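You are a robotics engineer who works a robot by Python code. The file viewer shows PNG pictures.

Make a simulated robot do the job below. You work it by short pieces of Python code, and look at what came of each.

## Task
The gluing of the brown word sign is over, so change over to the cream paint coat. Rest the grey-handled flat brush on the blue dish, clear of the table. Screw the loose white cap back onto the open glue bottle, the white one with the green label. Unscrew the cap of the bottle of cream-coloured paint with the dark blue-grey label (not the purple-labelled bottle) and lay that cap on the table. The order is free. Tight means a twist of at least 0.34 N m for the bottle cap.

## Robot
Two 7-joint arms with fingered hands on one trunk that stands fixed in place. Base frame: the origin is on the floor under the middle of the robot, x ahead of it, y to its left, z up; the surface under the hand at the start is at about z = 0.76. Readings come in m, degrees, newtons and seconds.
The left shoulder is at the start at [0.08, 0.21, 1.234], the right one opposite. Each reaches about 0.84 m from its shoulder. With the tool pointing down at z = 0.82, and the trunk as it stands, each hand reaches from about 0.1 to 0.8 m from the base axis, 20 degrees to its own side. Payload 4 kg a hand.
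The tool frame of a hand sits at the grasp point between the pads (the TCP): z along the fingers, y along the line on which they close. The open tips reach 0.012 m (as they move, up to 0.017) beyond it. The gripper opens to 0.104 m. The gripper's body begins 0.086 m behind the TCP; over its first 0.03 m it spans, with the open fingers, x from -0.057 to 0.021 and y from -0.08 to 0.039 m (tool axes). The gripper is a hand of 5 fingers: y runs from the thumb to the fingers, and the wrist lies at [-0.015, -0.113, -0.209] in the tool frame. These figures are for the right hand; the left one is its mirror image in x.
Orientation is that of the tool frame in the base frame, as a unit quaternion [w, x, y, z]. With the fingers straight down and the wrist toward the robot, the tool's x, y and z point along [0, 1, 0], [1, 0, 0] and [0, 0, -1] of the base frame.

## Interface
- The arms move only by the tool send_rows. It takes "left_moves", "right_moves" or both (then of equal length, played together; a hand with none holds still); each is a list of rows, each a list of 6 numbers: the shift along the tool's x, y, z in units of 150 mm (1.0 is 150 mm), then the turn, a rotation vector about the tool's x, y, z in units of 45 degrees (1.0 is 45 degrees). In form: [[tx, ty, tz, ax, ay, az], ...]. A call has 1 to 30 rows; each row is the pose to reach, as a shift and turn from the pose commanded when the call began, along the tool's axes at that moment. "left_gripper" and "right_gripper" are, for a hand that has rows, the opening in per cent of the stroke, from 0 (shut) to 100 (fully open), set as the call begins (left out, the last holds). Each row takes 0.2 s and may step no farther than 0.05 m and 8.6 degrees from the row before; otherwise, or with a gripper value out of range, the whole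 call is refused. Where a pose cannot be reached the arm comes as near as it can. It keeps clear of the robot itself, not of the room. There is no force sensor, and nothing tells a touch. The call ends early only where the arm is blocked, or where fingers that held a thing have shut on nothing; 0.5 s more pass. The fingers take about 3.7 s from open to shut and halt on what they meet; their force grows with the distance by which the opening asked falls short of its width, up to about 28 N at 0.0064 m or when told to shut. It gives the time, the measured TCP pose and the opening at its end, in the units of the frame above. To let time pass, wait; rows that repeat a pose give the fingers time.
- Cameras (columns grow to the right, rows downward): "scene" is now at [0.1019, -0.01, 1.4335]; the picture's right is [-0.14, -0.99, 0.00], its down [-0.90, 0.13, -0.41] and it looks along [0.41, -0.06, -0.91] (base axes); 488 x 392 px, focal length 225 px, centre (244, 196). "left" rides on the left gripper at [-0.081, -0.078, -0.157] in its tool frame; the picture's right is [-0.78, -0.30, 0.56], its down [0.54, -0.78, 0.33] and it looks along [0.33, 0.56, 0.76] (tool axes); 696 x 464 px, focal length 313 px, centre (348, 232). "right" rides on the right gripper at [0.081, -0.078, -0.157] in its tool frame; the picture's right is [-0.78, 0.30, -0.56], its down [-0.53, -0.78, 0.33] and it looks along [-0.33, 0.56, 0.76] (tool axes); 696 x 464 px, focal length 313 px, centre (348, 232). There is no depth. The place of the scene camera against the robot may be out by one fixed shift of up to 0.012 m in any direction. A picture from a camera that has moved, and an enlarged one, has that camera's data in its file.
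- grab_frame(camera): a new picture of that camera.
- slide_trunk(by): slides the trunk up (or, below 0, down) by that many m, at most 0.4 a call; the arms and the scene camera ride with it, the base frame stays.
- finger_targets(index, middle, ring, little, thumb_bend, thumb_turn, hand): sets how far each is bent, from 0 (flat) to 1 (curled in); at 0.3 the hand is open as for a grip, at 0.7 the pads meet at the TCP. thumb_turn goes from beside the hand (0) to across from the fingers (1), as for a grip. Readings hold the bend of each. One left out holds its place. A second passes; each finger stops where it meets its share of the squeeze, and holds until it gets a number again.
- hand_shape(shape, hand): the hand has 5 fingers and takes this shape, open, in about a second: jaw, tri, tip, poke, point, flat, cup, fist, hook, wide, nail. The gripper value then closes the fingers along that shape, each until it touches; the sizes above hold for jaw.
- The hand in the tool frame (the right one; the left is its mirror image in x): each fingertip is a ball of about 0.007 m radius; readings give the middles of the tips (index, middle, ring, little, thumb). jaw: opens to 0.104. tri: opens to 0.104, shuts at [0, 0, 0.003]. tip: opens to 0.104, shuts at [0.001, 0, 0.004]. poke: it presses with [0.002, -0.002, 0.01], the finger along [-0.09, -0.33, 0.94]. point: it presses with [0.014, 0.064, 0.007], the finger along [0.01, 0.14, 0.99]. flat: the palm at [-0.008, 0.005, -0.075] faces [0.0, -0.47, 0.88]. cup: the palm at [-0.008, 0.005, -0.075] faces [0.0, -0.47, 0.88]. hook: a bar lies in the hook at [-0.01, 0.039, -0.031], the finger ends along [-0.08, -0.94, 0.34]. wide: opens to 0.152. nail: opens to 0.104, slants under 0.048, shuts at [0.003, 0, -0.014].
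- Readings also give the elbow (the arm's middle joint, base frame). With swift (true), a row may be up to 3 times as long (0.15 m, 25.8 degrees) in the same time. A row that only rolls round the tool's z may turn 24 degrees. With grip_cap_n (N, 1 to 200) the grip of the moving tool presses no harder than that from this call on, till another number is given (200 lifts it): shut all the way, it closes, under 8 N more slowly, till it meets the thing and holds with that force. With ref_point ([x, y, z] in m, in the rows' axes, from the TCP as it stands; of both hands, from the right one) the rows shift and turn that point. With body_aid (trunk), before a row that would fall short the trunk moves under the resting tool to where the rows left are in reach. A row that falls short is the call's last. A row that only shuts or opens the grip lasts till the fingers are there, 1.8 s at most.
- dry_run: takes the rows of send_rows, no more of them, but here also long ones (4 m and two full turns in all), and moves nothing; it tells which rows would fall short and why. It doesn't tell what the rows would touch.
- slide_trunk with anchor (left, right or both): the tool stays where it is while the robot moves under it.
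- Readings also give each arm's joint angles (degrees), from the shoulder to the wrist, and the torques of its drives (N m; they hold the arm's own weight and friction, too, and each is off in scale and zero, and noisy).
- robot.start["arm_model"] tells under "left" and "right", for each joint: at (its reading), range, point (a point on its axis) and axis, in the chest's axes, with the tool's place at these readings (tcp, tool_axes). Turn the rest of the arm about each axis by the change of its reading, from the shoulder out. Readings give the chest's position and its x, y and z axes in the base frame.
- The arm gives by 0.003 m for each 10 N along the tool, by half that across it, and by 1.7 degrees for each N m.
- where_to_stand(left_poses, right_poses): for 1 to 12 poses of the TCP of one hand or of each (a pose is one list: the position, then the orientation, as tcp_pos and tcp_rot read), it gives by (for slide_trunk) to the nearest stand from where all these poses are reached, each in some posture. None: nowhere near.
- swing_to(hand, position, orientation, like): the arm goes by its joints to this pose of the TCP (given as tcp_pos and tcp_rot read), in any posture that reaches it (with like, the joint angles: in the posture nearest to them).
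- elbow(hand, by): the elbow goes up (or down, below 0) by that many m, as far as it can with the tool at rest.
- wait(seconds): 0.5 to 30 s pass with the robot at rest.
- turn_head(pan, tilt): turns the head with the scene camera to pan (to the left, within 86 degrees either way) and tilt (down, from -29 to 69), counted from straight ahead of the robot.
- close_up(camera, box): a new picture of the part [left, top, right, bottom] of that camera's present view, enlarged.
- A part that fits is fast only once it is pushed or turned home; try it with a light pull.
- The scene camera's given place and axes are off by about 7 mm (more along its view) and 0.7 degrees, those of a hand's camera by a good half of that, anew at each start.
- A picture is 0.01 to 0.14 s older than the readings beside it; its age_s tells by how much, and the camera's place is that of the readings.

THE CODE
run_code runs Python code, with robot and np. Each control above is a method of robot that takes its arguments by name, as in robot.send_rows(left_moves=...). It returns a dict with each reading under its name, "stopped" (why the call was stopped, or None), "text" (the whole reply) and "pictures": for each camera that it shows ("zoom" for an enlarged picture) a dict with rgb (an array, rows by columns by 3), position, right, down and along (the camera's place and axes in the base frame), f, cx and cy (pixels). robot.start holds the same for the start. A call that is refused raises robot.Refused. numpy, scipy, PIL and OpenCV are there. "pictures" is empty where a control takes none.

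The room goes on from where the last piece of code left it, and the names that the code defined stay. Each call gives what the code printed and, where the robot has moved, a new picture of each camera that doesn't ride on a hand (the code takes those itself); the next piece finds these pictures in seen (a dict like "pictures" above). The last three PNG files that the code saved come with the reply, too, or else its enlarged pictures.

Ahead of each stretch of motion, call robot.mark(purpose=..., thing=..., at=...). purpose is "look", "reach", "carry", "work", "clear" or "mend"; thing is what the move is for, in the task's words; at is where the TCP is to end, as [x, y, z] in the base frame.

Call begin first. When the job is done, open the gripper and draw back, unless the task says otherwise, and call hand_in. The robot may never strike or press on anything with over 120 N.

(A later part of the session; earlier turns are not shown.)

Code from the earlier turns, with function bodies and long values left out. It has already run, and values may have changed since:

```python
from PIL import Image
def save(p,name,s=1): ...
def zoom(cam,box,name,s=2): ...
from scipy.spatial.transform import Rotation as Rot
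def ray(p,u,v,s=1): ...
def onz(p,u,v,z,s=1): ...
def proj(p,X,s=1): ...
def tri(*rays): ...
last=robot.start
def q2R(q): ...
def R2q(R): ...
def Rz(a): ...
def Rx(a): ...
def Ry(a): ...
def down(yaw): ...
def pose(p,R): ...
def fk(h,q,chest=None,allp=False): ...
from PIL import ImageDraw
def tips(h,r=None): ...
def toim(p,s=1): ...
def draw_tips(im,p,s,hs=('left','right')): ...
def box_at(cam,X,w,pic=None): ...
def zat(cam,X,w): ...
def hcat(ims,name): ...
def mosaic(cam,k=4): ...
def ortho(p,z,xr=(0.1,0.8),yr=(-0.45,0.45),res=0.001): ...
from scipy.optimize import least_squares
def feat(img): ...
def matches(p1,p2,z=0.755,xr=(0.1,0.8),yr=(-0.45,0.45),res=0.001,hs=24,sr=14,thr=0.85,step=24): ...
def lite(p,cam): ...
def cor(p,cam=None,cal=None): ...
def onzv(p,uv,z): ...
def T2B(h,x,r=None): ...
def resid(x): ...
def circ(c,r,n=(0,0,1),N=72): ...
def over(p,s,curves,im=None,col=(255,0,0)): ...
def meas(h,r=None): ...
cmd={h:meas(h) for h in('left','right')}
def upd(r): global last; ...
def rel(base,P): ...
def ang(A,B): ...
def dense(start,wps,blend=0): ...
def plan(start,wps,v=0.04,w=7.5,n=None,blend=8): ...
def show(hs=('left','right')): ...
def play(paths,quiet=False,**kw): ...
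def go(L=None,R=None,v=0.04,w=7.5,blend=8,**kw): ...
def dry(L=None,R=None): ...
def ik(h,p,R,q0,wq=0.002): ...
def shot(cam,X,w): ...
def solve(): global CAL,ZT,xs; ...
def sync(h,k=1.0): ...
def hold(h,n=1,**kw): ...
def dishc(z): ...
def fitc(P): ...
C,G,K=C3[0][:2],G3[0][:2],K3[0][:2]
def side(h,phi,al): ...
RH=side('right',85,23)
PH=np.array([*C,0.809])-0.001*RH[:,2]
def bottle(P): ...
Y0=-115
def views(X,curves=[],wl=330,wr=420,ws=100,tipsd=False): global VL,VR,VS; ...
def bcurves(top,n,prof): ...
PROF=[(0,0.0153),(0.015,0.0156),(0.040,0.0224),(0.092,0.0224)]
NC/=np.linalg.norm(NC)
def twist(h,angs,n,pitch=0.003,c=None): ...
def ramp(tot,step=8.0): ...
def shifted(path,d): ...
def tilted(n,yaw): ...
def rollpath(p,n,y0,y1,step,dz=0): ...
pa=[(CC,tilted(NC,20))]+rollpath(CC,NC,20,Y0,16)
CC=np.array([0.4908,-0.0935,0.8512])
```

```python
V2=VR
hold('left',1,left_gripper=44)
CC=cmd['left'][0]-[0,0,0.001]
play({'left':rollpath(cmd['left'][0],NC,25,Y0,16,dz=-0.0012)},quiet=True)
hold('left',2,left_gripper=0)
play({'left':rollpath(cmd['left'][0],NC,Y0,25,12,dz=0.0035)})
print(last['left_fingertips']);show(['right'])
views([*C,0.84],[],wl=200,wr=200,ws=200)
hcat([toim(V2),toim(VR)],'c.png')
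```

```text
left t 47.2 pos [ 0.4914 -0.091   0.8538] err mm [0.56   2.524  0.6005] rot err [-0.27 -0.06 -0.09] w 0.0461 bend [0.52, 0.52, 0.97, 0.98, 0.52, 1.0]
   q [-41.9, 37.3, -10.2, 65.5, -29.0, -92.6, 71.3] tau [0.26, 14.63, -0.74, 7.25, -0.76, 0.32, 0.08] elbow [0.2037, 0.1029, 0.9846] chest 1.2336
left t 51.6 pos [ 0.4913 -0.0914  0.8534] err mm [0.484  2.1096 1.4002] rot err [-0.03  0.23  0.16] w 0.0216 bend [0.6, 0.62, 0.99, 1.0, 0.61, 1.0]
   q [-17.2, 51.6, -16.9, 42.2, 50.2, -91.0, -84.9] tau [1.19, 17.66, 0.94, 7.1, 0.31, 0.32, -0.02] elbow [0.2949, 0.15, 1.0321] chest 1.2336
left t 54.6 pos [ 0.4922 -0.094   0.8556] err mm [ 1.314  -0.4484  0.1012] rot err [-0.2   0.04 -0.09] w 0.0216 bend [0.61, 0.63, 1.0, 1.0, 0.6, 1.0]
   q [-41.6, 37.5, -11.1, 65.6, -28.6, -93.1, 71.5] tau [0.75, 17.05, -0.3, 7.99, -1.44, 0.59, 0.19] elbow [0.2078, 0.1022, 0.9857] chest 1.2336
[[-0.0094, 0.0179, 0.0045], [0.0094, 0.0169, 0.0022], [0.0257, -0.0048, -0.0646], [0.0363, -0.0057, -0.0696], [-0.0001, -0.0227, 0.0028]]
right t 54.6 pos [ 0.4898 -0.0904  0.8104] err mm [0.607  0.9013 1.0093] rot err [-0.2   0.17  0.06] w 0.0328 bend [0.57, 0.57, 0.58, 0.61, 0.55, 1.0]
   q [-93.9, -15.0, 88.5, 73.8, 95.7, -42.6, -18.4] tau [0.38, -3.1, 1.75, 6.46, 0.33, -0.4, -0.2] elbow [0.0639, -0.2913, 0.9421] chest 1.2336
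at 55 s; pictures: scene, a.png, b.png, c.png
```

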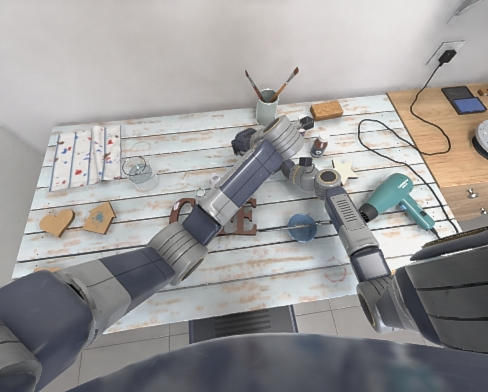

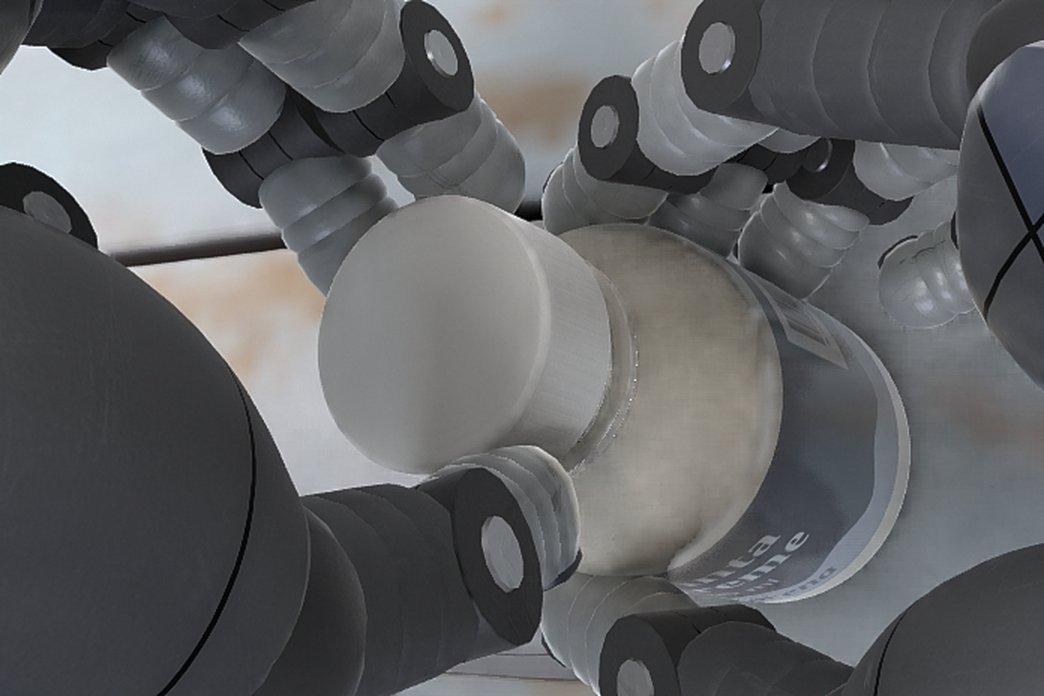

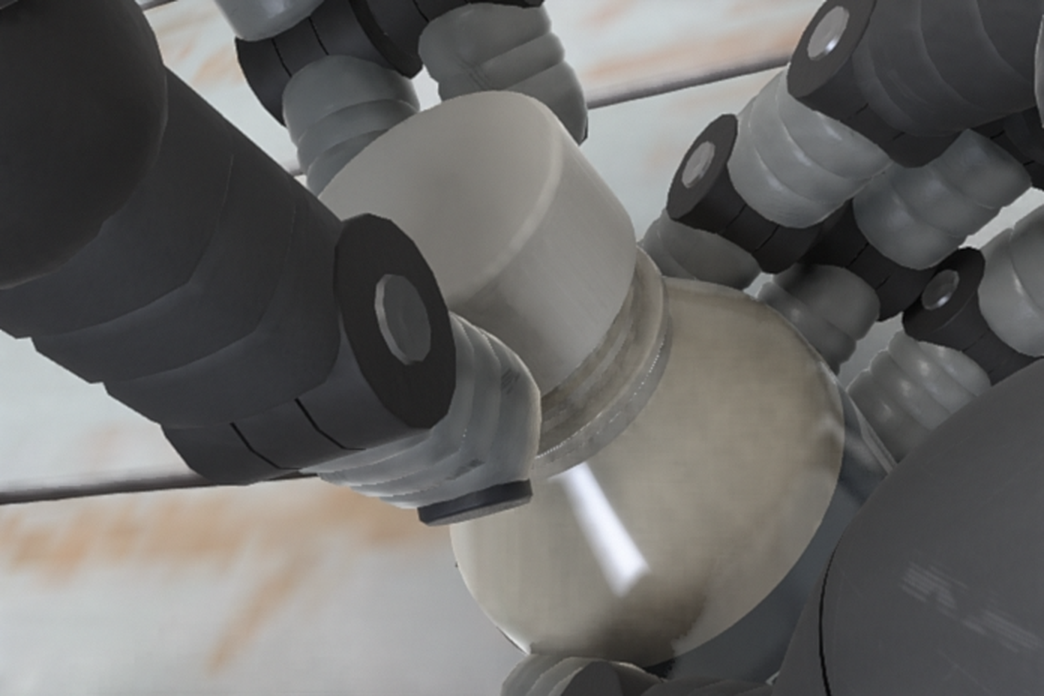

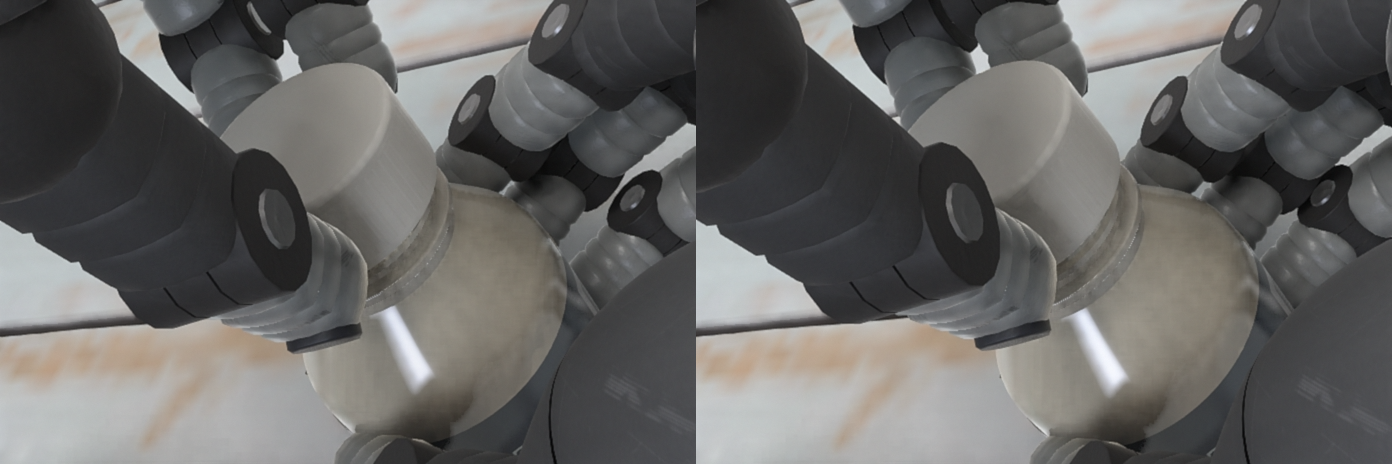

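```python
V2=VR
hold('left',1,left_gripper=44)
play({'left':rollpath(cmd['left'][0],NC,25,Y0,16,dz=-0.0022)},quiet=True)
hold('left',2,left_gripper=0)
play({'left':rollpath(cmd['left'][0],NC,Y0,25,12,dz=0.004)})
print(last['left_fingertips']);show(['right'])
views([*C,0.84],[],wl=200,wr=200,ws=200)
hcat([toim(V2),toim(VR)],'c.png')
```

```text
left t 56.1 pos [ 0.4925 -0.09    0.8576] err mm [1.614  3.5516 2.1012] rot err [0.05 0.01 0.  ] w 0.0465 bend [0.52, 0.52, 0.96, 0.98, 0.52, 1.0]
   q [-41.5, 37.8, -11.1, 65.4, -28.5, -93.2, 71.3] tau [0.04, 14.59, -0.51, 7.36, -0.82, 0.34, 0.07] elbow [0.2069, 0.1029, 0.9845] chest 1.2336
left t 60.5 pos [ 0.4924 -0.0905  0.8546] err mm [1.558  3.0252 1.3006] rot err [-0.3   0.06  0.05] w 0.0281 bend [0.59, 0.61, 0.99, 1.0, 0.59, 1.0]
   q [-16.8, 51.4, -17.4, 42.6, 50.7, -90.9, -85.0] tau [0.63, 17.2, 0.76, 7.43, 0.63, 0.06, 0.11] elbow [0.2963, 0.15, 1.0299] chest 1.2336
left t 63.8 pos [ 0.4914 -0.092   0.8602] err mm [0.478  1.5732 2.9017] rot err [ 0.34 -0.17  0.16] w 0.0259 bend [0.6, 0.62, 1.0, 1.0, 0.6, 1.0]
   q [-41.5, 38.1, -11.7, 65.3, -28.5, -93.8, 71.9] tau [0.46, 16.22, -0.4, 7.32, -1.01, 0.66, 0.11] elbow [0.2109, 0.0993, 0.9864] chest 1.2336
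[[-0.0086, 0.0201, 0.0032], [0.0094, 0.0186, 0.0032], [0.026, -0.0038, -0.0648], [0.0361, -0.0056, -0.0699], [0.0, -0.0199, 0.004]]
right t 63.8 pos [ 0.4902 -0.091   0.8104] err mm [1.007  0.3013 1.0093] rot err [-0.09  0.06  0.08] w 0.0331 bend [0.57, 0.57, 0.58, 0.61, 0.55, 1.0]
   q [-94.0, -14.9, 88.5, 73.8, 95.8, -42.6, -18.5] tau [0.38, -2.93, 0.88, 7.01, 0.48, -0.67, -0.18] elbow [0.0643, -0.2913, 0.9444] chest 1.2336
at 64 s; pictures: scene, a.png, b.png, c.png
```

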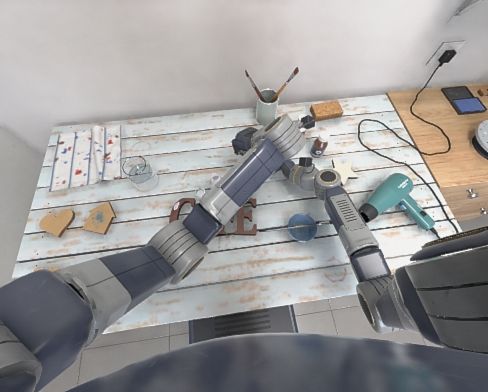

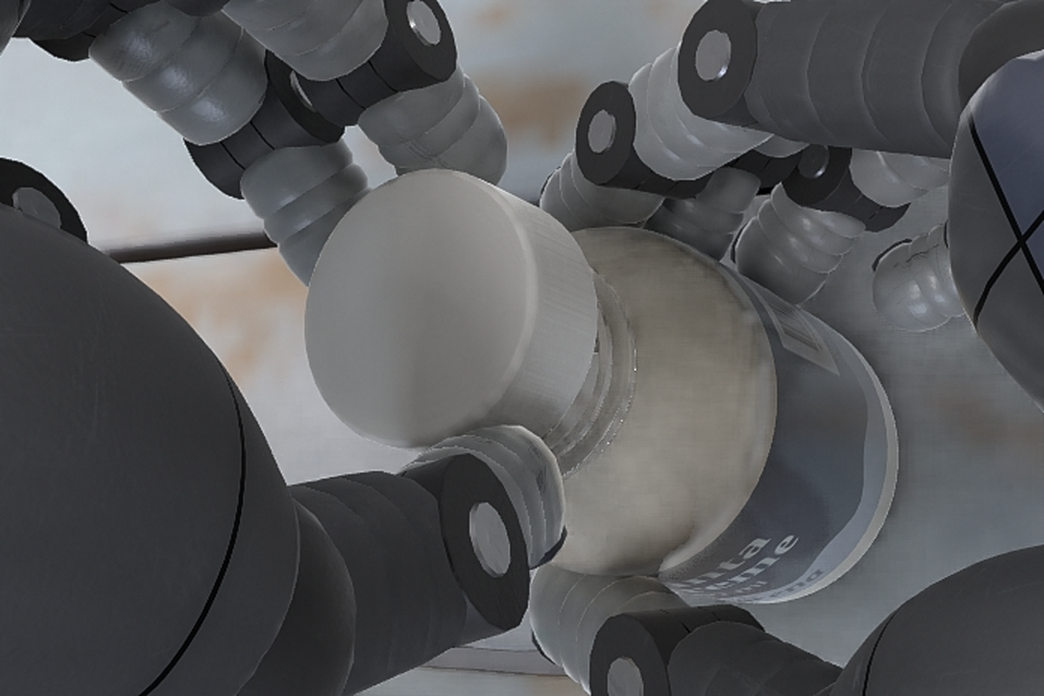

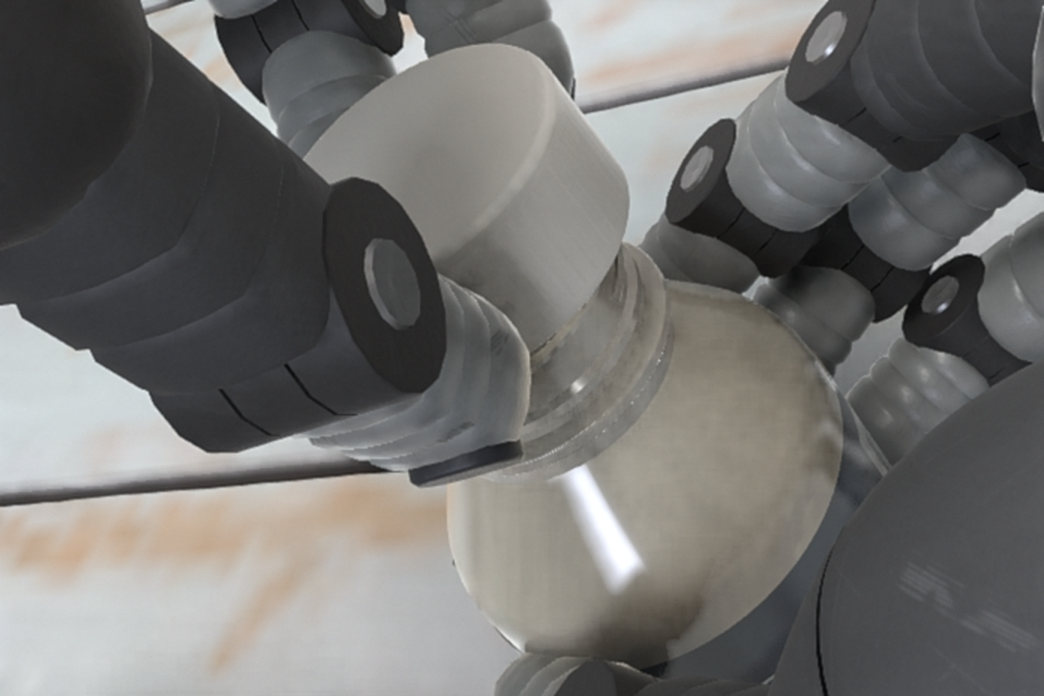

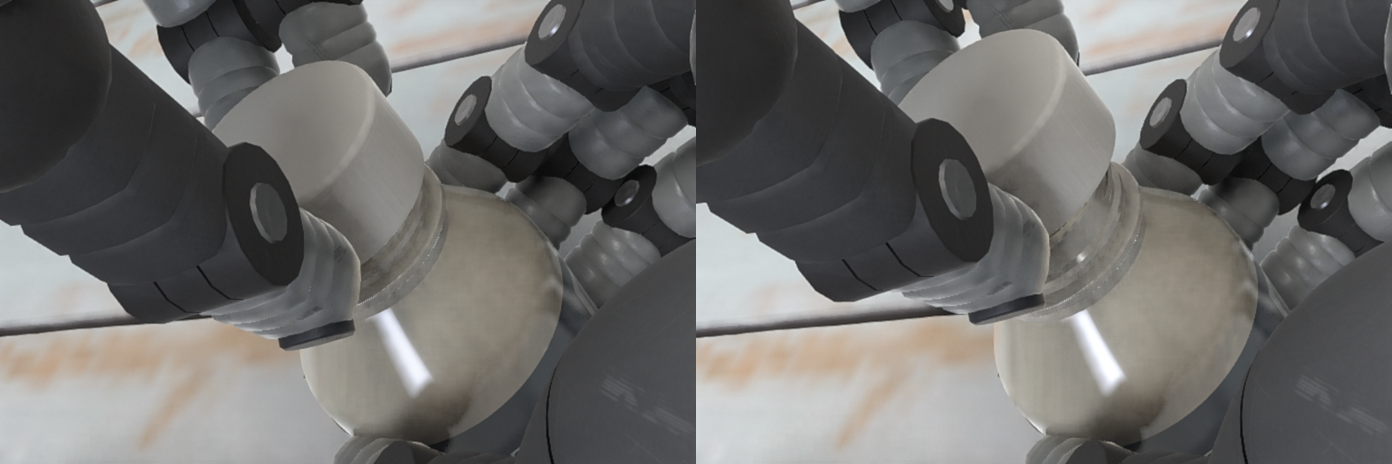

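```python
E=np.array([0.59,0.02])
robot.mark(purpose='carry',thing='cap of the bottle of cream-coloured paint',at=[*E,0.773])
p,R=cmd['left']
play({'left':[(p+NC*d,R) for d in (0.003,0.008,0.016,0.026)]})
views([*C,0.86],[],wl=260,wr=300,ws=200)
```

```text
left t 65.0 pos [ 0.4923 -0.0932  0.8857] err mm [0.8582 0.6851 2.4087] rot err [0.05 0.01 0.  ] w 0.0263 bend [0.6, 0.62, 1.0, 1.0, 0.6, 1.0]
   q [-41.3, 39.7, -11.6, 68.0, -28.1, -97.3, 69.3] tau [0.1, 14.45, -0.69, 7.33, -0.81, 0.29, 0.02] elbow [0.2153, 0.0973, 0.9905] chest 1.2336
at 65 s; pictures: scene, a.png, b.png, c.png
```

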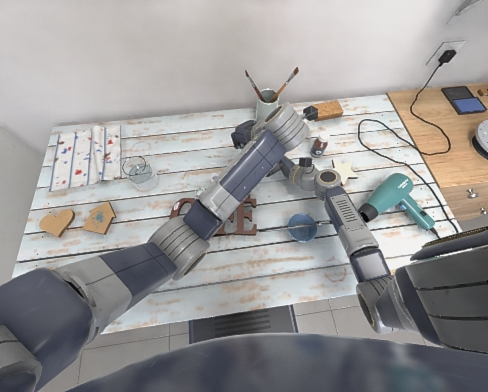

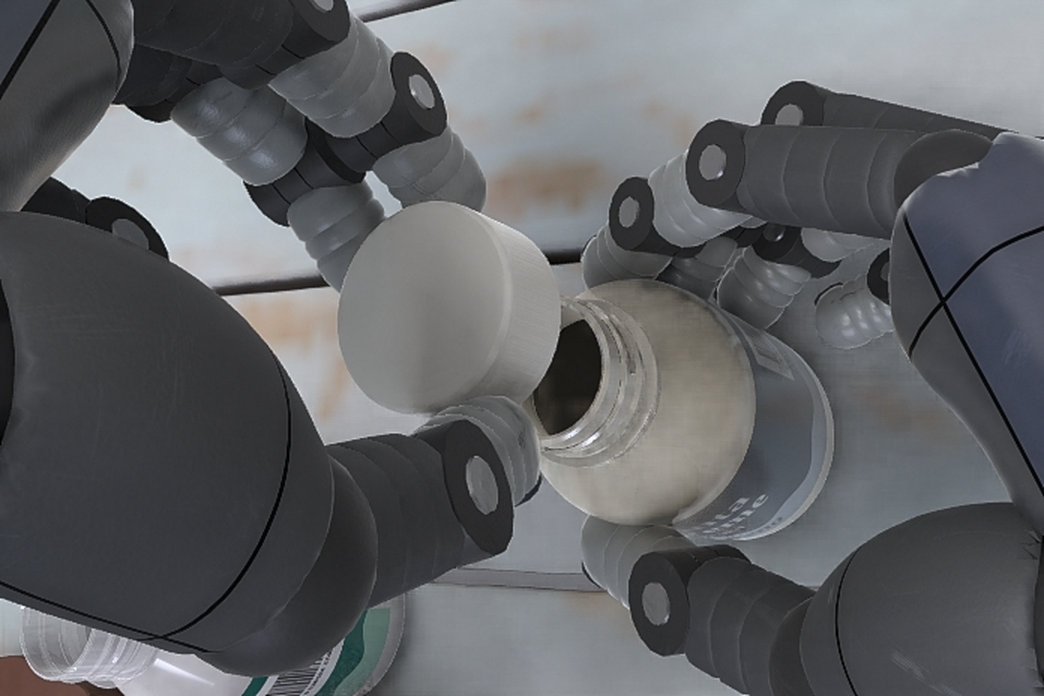

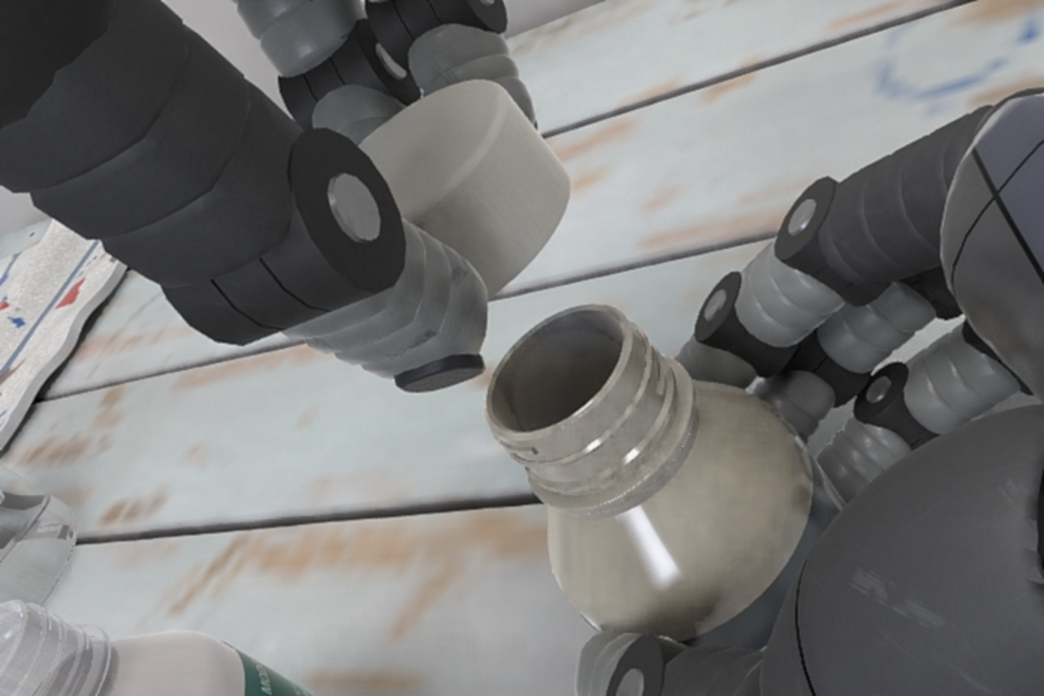

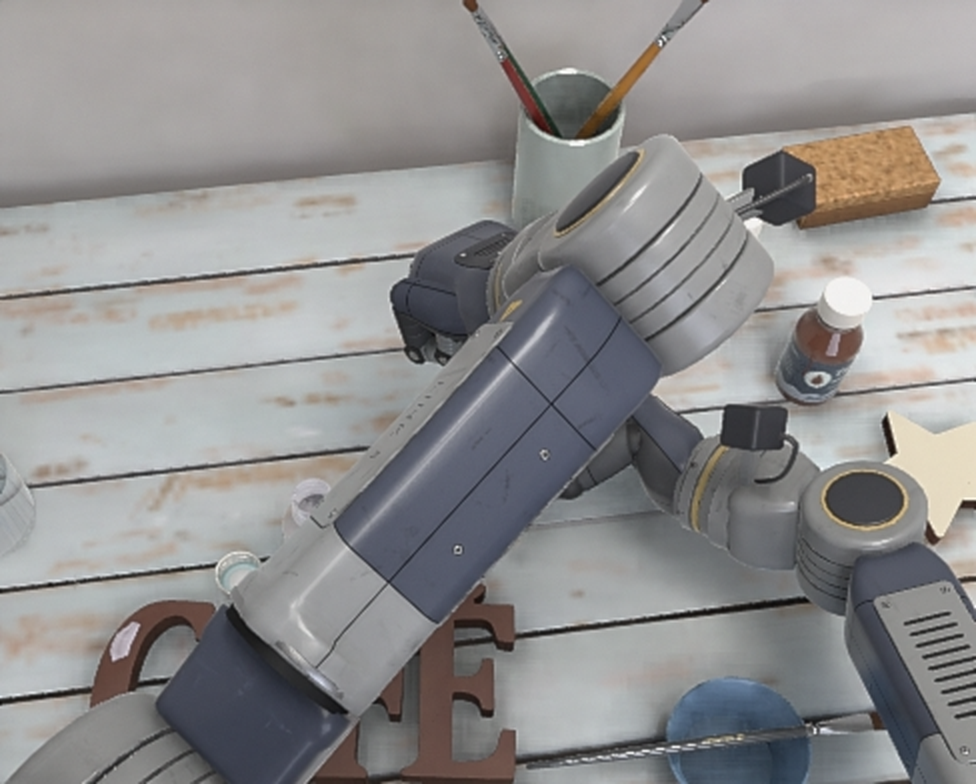

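```python
def fitcap(obs,c0,n0,prof=None,vb=True):
    # obs: (pic,scale,index of circle,points); returns centre of first circle and axis (out of the top)
    prof=prof or [(0.0004,0.0153),(0.015,0.0156)]
    n0=np.array(n0,float);n0/=np.linalg.norm(n0);a=np.cross(n0,[1,.1,.2]);a/=np.linalg.norm(a);b=np.cross(n0,a)
    def un(x):
        n=n0+a*x[3]+b*x[4];return c0+x[:3],n/np.linalg.norm(n)
    def f(x):
        c,n=un(x);r=[]
        for pic,s,k,pts in obs:
            for u,v in pts:
                o,d=ray(pic,u,v,s)
                if isinstance(k,float):
                    m=np.cross(d,n);r.append(abs((c-o)@m)/np.linalg.norm(m)-k);continue
                P=circ(c-n*prof[k][0],prof[k][1],n,180)-o;P=P-np.outer(P@d,d)
                A,Bv=P[:-1],np.diff(P,axis=0);t=np.clip(-(A*Bv).sum(1)/(Bv*Bv).sum(1),0,1);Q=A+Bv*t[:,None];i=np.linalg.norm(Q,axis=1).argmin()
                r.append(np.linalg.norm(Q[i])*np.sign(Q[i]@(Q[i]-P.mean(0))))
        return np.r_[np.array(r)/0.0003,x[:3]/0.01,x[3:]/0.5]
    s=least_squares(f,np.zeros(5),x_scale=[.001]*3+[.05]*2,diff_step=None);c,n=un(s.x)
    if vb: print('rms mm',round(np.sqrt(np.mean(s.fun[:-5]**2))*0.3,2),'c',c,'n',n)
    return c,n
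def intool(h,c,n):
    p,R=meas(h);return R.T@(c-p),R.T@n
oL=[(VL,1.5,0,[(338,330),(350,265),(385,220),(435,201),(355,380),(400,411),(505,290),(495,350)]),(VL,1.5,1,[(561,310),(550,262),(545,372)])]
oR=[(VR,1.5,0,[(400,112),(470,80),(505,100),(480,155),(430,205)]),(VR,1.5,1,[(570,190),(550,240),(500,292)])]
for o in(oL,oR,oL+oR):
    c,n=fitcap(o,meas('left')[0],[0,0,1]);print(intool('left',c,n))
```

```text
rms mm 0.1 c [ 0.493  -0.0925  0.8899] n [-0.0132  0.021   0.9997]
(array([ 0.0005,  0.0009, -0.0042]), array([ 0.0448, -0.016 , -0.9989]))
rms mm 0.06 c [ 0.4956 -0.0936  0.8896] n [ 0.0154 -0.0216  0.9996]
(array([-0.0017,  0.0028, -0.004 ]), array([-0.0059, -0.0081, -1.    ]))
rms mm 0.61 c [ 0.4935 -0.0936  0.8905] n [ 0.0217 -0.0287  0.9994]
(array([-0.0008,  0.0008, -0.0048]), array([-0.0149, -0.0054, -0.9999]))
at 65 s; pictures: none, as the robot has not moved
```

```python
cmd['left']=(cmd['left'][0]+[0.001,0.0015,0.002],cmd['left'][1])
YL=-12
wl=[([*E,0.885],down(YL)),([*E,0.785],down(YL))]
print(dry(L=wl))
pa=plan(cmd['left'],wl,0.03,7,blend=14)+[(np.array([*E,z]),down(YL)) for z in (0.779,0.775,0.773)]
play({'left':pa})
views([*E,0.77],[circ([*E,0.76],0.0156),circ([*E,0.775],0.0156)],wl=260,wr=200,ws=200)
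```

```text
every row is in reach
left fingertips at the last pose, as now bent (base frame): [[0.609, 0.007, 0.78], [0.61, 0.025, 0.781], [0.592, 0.047, 0.849], [0.592, 0.058, 0.854], [0.57, 0.023, 0.781]]
left t 68.4 pos [0.5899 0.02   0.772 ] err mm [-0.1  0.  -1. ] rot err [-0.07  0.09  0.14] w 0.0256 bend [0.59, 0.61, 1.0, 1.0, 0.6, 1.0]
   q [-15.7, 29.1, -8.4, 61.2, -4.1, -53.8, 13.8] tau [-0.37, 13.29, -0.45, 7.37, -0.23, 0.71, 0.09] elbow [0.2061, 0.1771, 0.9632] chest 1.2343
at 68 s; pictures: scene, a.png, b.png, c.png
```

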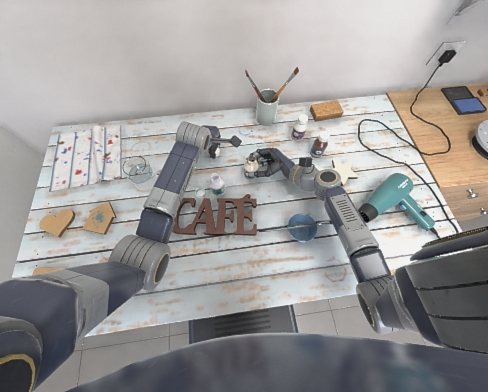

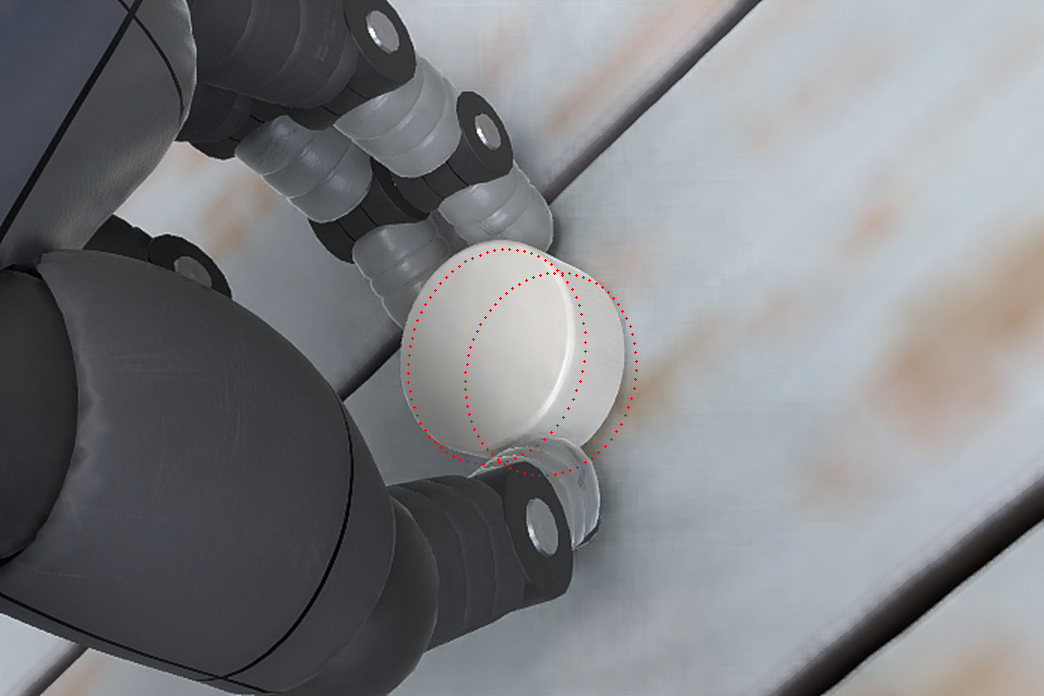

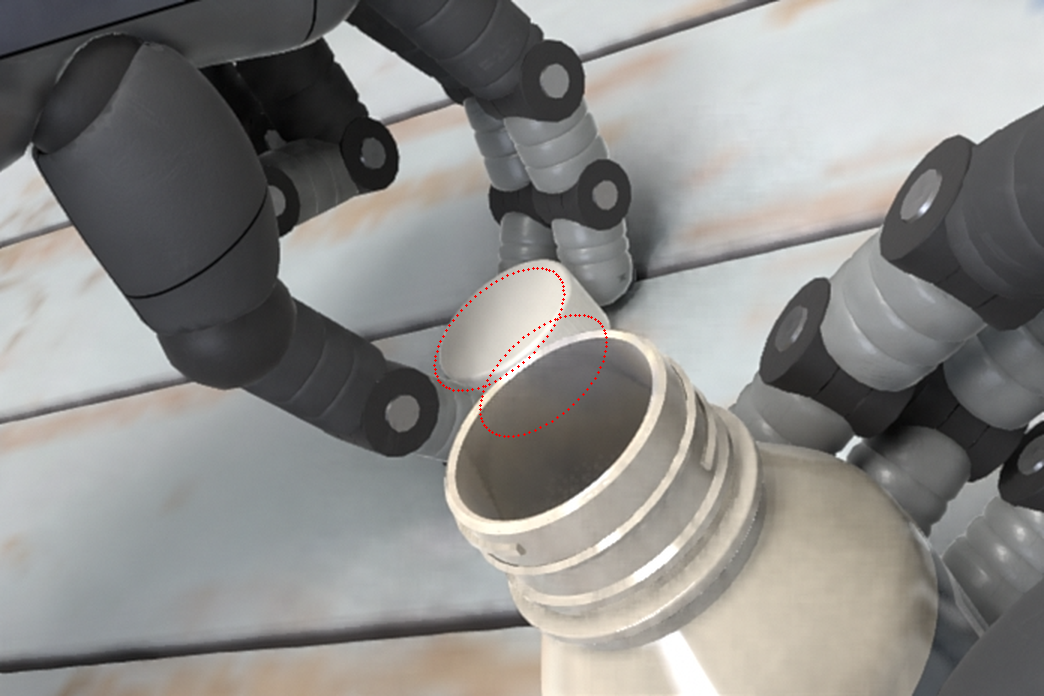

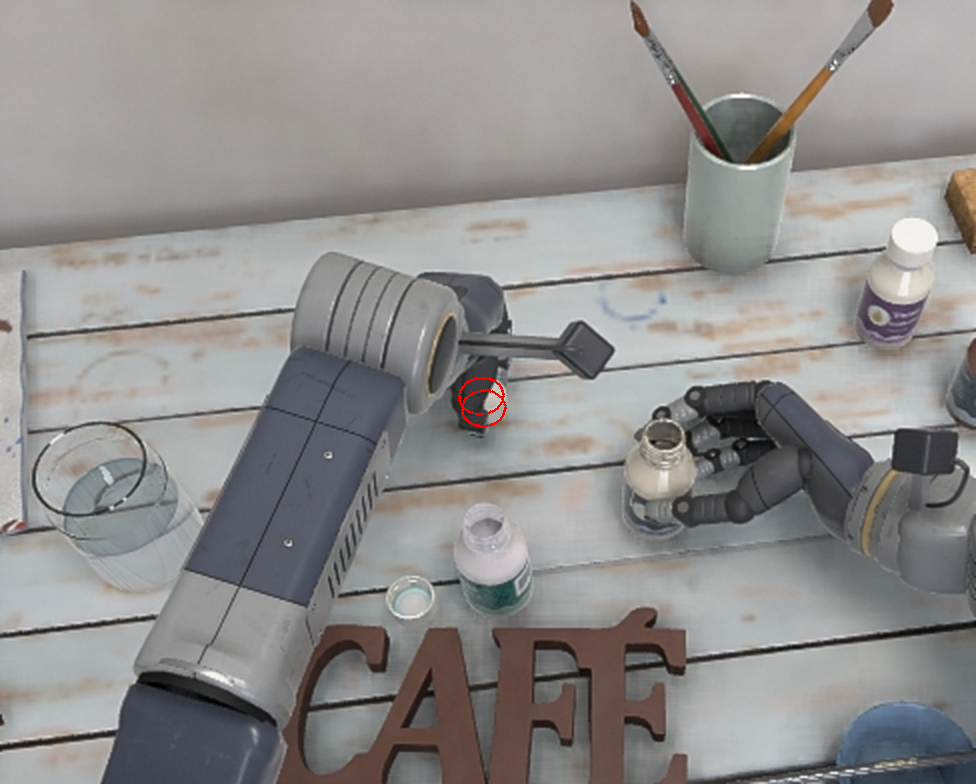

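```python
robot.mark(purpose='clear',thing='bottle of cream-coloured paint and its cap',at=[*E,0.83])
play({'left':[cmd['left']]*2,'right':[cmd['right']]*2},left_gripper=48,right_gripper=72)
go(L=[([*E,0.83],down(YL))],R=[(PH-0.065*RH[:,2]+[0,0,0.004],RH)],v=0.022)
views([0.52,-0.03,0.80],[],wl=690,wr=690,ws=200)
```

```text
left t 70.3 pos [0.5898 0.0197 0.7717] err mm [-0.2 -0.3 -1.3] rot err [0.02 0.16 0.14] w 0.0442 bend [0.51, 0.55, 0.96, 0.97, 0.56, 1.0]
   q [-15.7, 29.1, -8.4, 61.2, -4.2, -53.8, 13.9] tau [0.05, 12.84, -0.47, 8.01, -0.16, 0.75, 0.05] elbow [0.2061, 0.1771, 0.9632] chest 1.2343
right t 70.3 pos [ 0.4898 -0.0905  0.8102] err mm [0.607  0.8013 0.8093] rot err [-0.16 -0.01  0.03] w 0.0735 bend [0.41, 0.41, 0.41, 0.41, 0.43, 0.99]
   q [-93.6, -14.8, 88.4, 73.8, 95.8, -42.7, -18.8] tau [0.57, -3.24, 2.21, 7.48, 0.77, -0.08, -0.06] elbow [0.0642, -0.289, 0.9471] chest 1.2343
left t 71.8 pos [0.5913 0.0194 0.8293] err mm [ 1.3 -0.6 -0.7] rot err [ 0.02  0.16 -0.02] w 0.0492 bend [0.51, 0.51, 0.95, 0.96, 0.52, 1.0]
   q [-15.6, 31.1, -8.2, 69.4, -3.3, -63.9, 12.6] tau [0.47, 14.63, -0.07, 8.52, -0.1, 0.76, 0.05] elbow [0.2137, 0.1769, 0.9669] chest 1.2343
right t 71.8 pos [ 0.4841 -0.1506  0.8377] err mm [ 0.1218  0.3064 -1.0883] rot err [-0.16 -0.01  0.03] w 0.0735 bend [0.41, 0.41, 0.41, 0.41, 0.43, 0.99]
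   q [-87.5, -20.5, 88.7, 77.5, 97.3, -49.9, -15.3] tau [0.04, -4.24, 3.0, 7.17, 1.03, 0.01, -0.09] elbow [0.0528, -0.3104, 0.9532] chest 1.2343
at 72 s; pictures: scene, a.png, b.png, c.png
```

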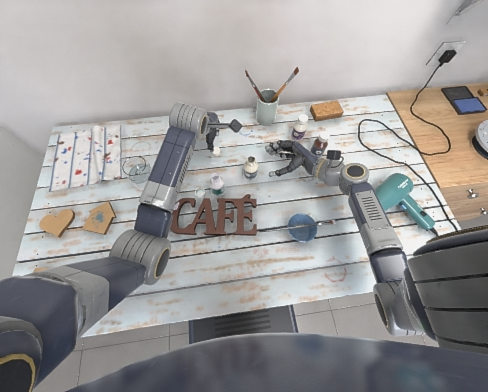

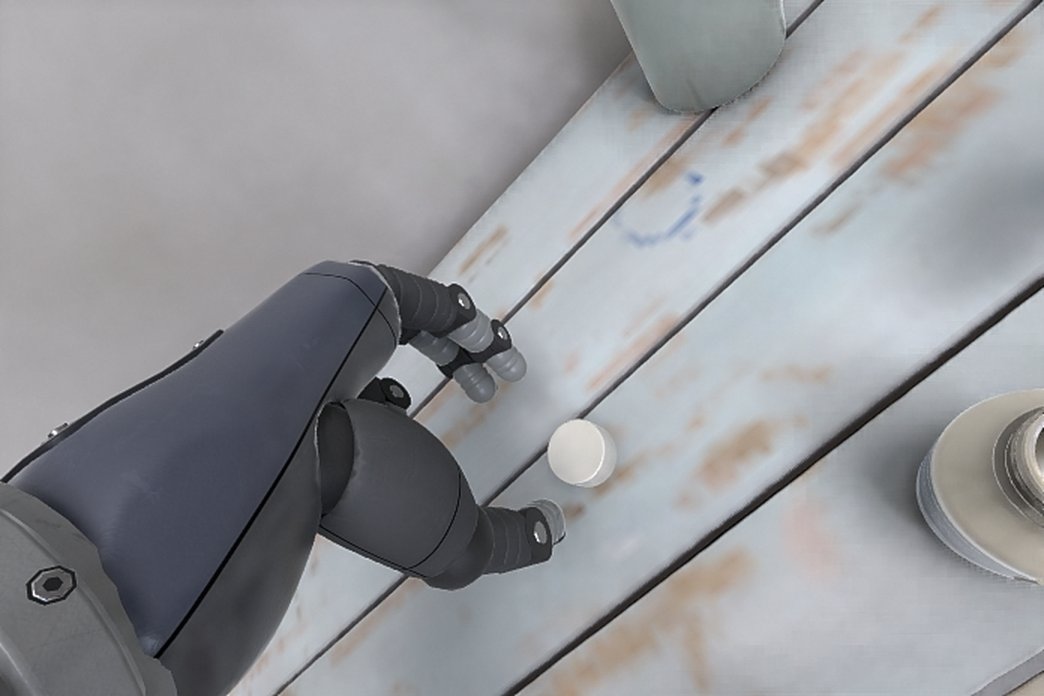

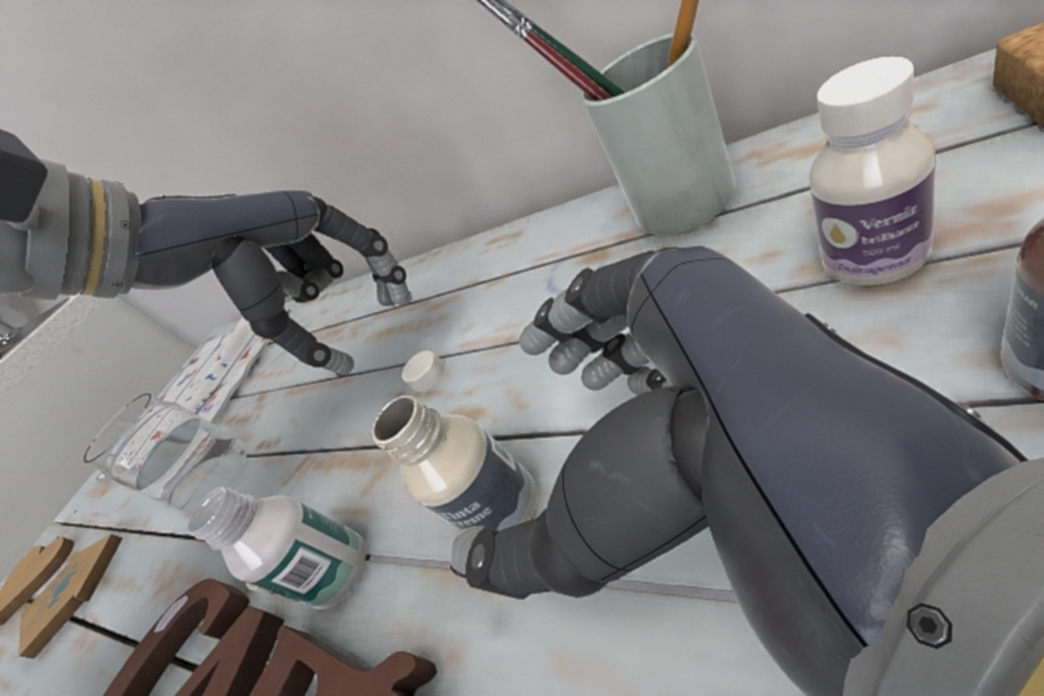

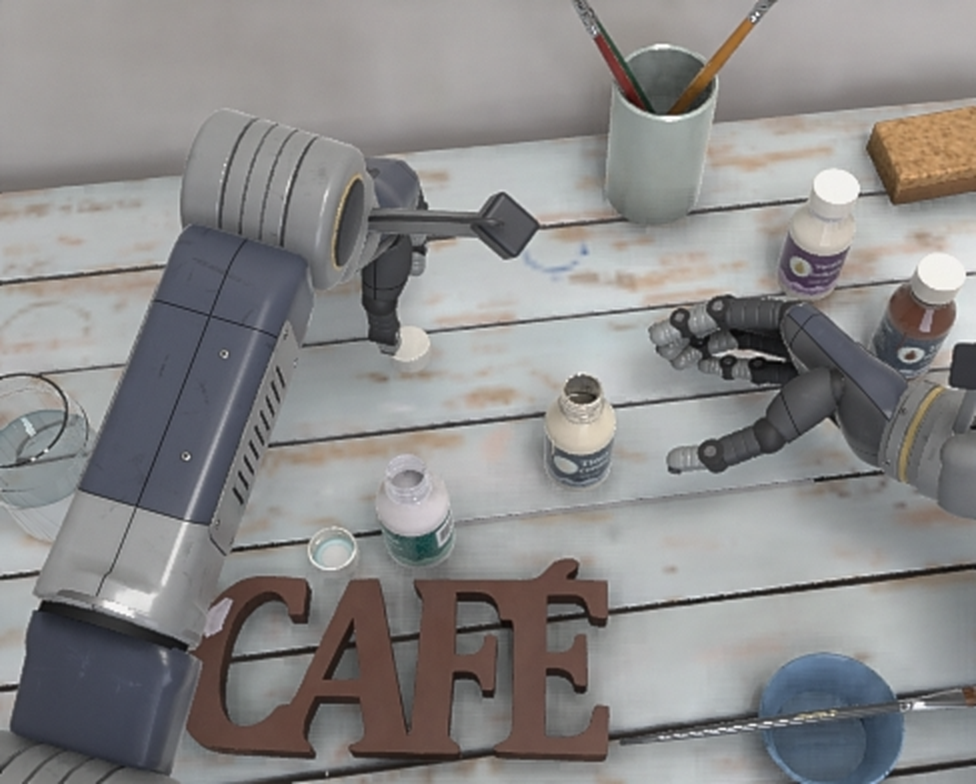

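```python
s=shot('scene',[*K,0.775],82)
xr=(0.37,0.50);yr=(0.0,0.15);res=0.00015
im=Image.fromarray(ortho(s,0.776,xr,yr,res));d=ImageDraw.Draw(im)
def oc(P,r,col):
    u=(yr[1]-P[1])/res;v=(xr[1]-P[0])/res;r=r/res;d.ellipse([u-r,v-r,u+r,v+r],outline=col)
YK=-11
oc(K,0.0156,(255,0,0));oc(G,0.0224,(255,0,0))
for sg in(1,-1): oc(K+sg*0.0295*down(YK)[:2,1],0.0078,(0,255,0))
im.save('a.png')
HO=np.array([0.43,0.0,0.99])
RL=side('left',-90,0); RR=np.array([[-1,0,0],[0,0,1],[0,1,0.]]).T
for rho in(0,25,45):
    Q=Ry(rho)
    wl=[([*K,0.86],down(YK)),([*K,0.774],down(YK)),([*K,0.9],down(YK)),(HO,Q@RL),(HO,Q@RL),(HO+[0,0.08,0],Q@RL),(HO+[0,0.12,-0.1],side('left',-85,23)),([*G,0.809],side('left',-85,23))]
    wr=[(HO+[0,-0.16,0],Q@RR)]*3+[(HO+[0,-0.06,0],Q@RR),(HO+[0,-0.01,0],Q@RR),(HO+[0,-0.01,0],Q@RR),([*G,0.93],down(110)),([*G,0.86],down(130))]
    print(rho,(Q@RR)[:,1],dry(L=wl,R=wr))
    for h,R_ in(('left',Q@RL),('right',Q@RR)):
        q=np.array(last[h+'_joint angles'])
        for P in plan(cmd[h],[(HO,R_)],0.1,25): q,e=ik(h,*P,q)
        print(h,q.round(),round(e,3),np.array(fk(h,q,allp=True)[2])[[3,5]].round(2).tolist())
```

```text
0 [0. 0. 1.] right hand would fall short: row 1, 2, 3, 4, 5, 6, 7, 8 (row 1: joint 1, 5 at its end (1 is at the shoulder); short by 0.052 m and 30.0 degrees; the last pose is in reach with the trunk moved by 0.05 m; with body_aid the robot looks for a place from which the rows are in reach)
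left fingertips at the last pose, as now bent (base frame): [[0.476, 0.018, 0.815], [0.475, 0.025, 0.798], [0.431, 0.083, 0.807], [0.429, 0.093, 0.798], [0.411, 0.017, 0.807]]
right fingertips at the last pose, as now bent (base frame): [[0.41, 0.054, 0.856], [0.424, 0.064, 0.856], [0.436, 0.076, 0.86], [0.447, 0.086, 0.874], [0.473, -0.012, 0.857]]
left [ -0.  -8.   0. 101.  88. -53.   4.] 0.0 [[0.02, 0.21, 0.94], [0.32, 0.21, 0.97]]
right [-107.  -16.   90.   76.  146.  -77. -111.] 0.497 [[0.08, -0.29, 0.95], [0.37, -0.22, 0.89]]
25 [0.4226 0.     0.9063] right hand would fall short: row 4, 5, 6, 7, 8 (row 4: joint 1, 5 at its end (1 is at the shoulder); short by 0.1 m and 0.0 degrees; the last pose is in reach with the trunk moved by 0.05 m; with body_aid the robot looks for a place from which the rows are in reach)
left fingertips at the last pose, as now bent (base frame): [[0.476, 0.018, 0.815], [0.475, 0.025, 0.798], [0.431, 0.083, 0.807], [0.429, 0.093, 0.798], [0.411, 0.017, 0.807]]
right fingertips at the last pose, as now bent (base frame): [[0.41, 0.054, 0.856], [0.424, 0.064, 0.856], [0.436, 0.076, 0.86], [0.447, 0.086, 0.874], [0.473, -0.012, 0.857]]
left [  0.  -5.  -0. 108.  65. -62.  44.] 0.0 [[0.03, 0.21, 0.94], [0.32, 0.21, 1.02]]
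right [-107.  -14.   90.   75.  146.  -69.  -90.] 0.191 [[0.08, -0.29, 0.94], [0.37, -0.21, 0.89]]
45 [0.7071 0.     0.7071] right hand would fall short: row 7, 8 (row 7: joint 1 at its end (1 is at the shoulder); short by 0.065 m and 103.0 degrees; the last pose is in reach with the trunk moved by 0.05 m; with body_aid the robot looks for a place from which the rows are in reach)
left fingertips at the last pose, as now bent (base frame): [[0.476, 0.018, 0.815], [0.475, 0.025, 0.798], [0.431, 0.083, 0.807], [0.429, 0.093, 0.798], [0.411, 0.017, 0.807]]
right fingertips at the last pose, as now bent (base frame): [[0.41, 0.054, 0.856], [0.424, 0.064, 0.856], [0.436, 0.076, 0.86], [0.447, 0.086, 0.874], [0.473, -0.012, 0.857]]
left [ 11.   1. -11. 109.  56. -76.  70.] 0.0 [[0.07, 0.21, 0.93], [0.34, 0.21, 1.06]]
right [-48.   1.  48.  79. 121. -70. -61.] 0.0 [[0.06, -0.21, 0.93], [0.36, -0.21, 0.9]]
at 72 s; pictures: scene, a.png
```

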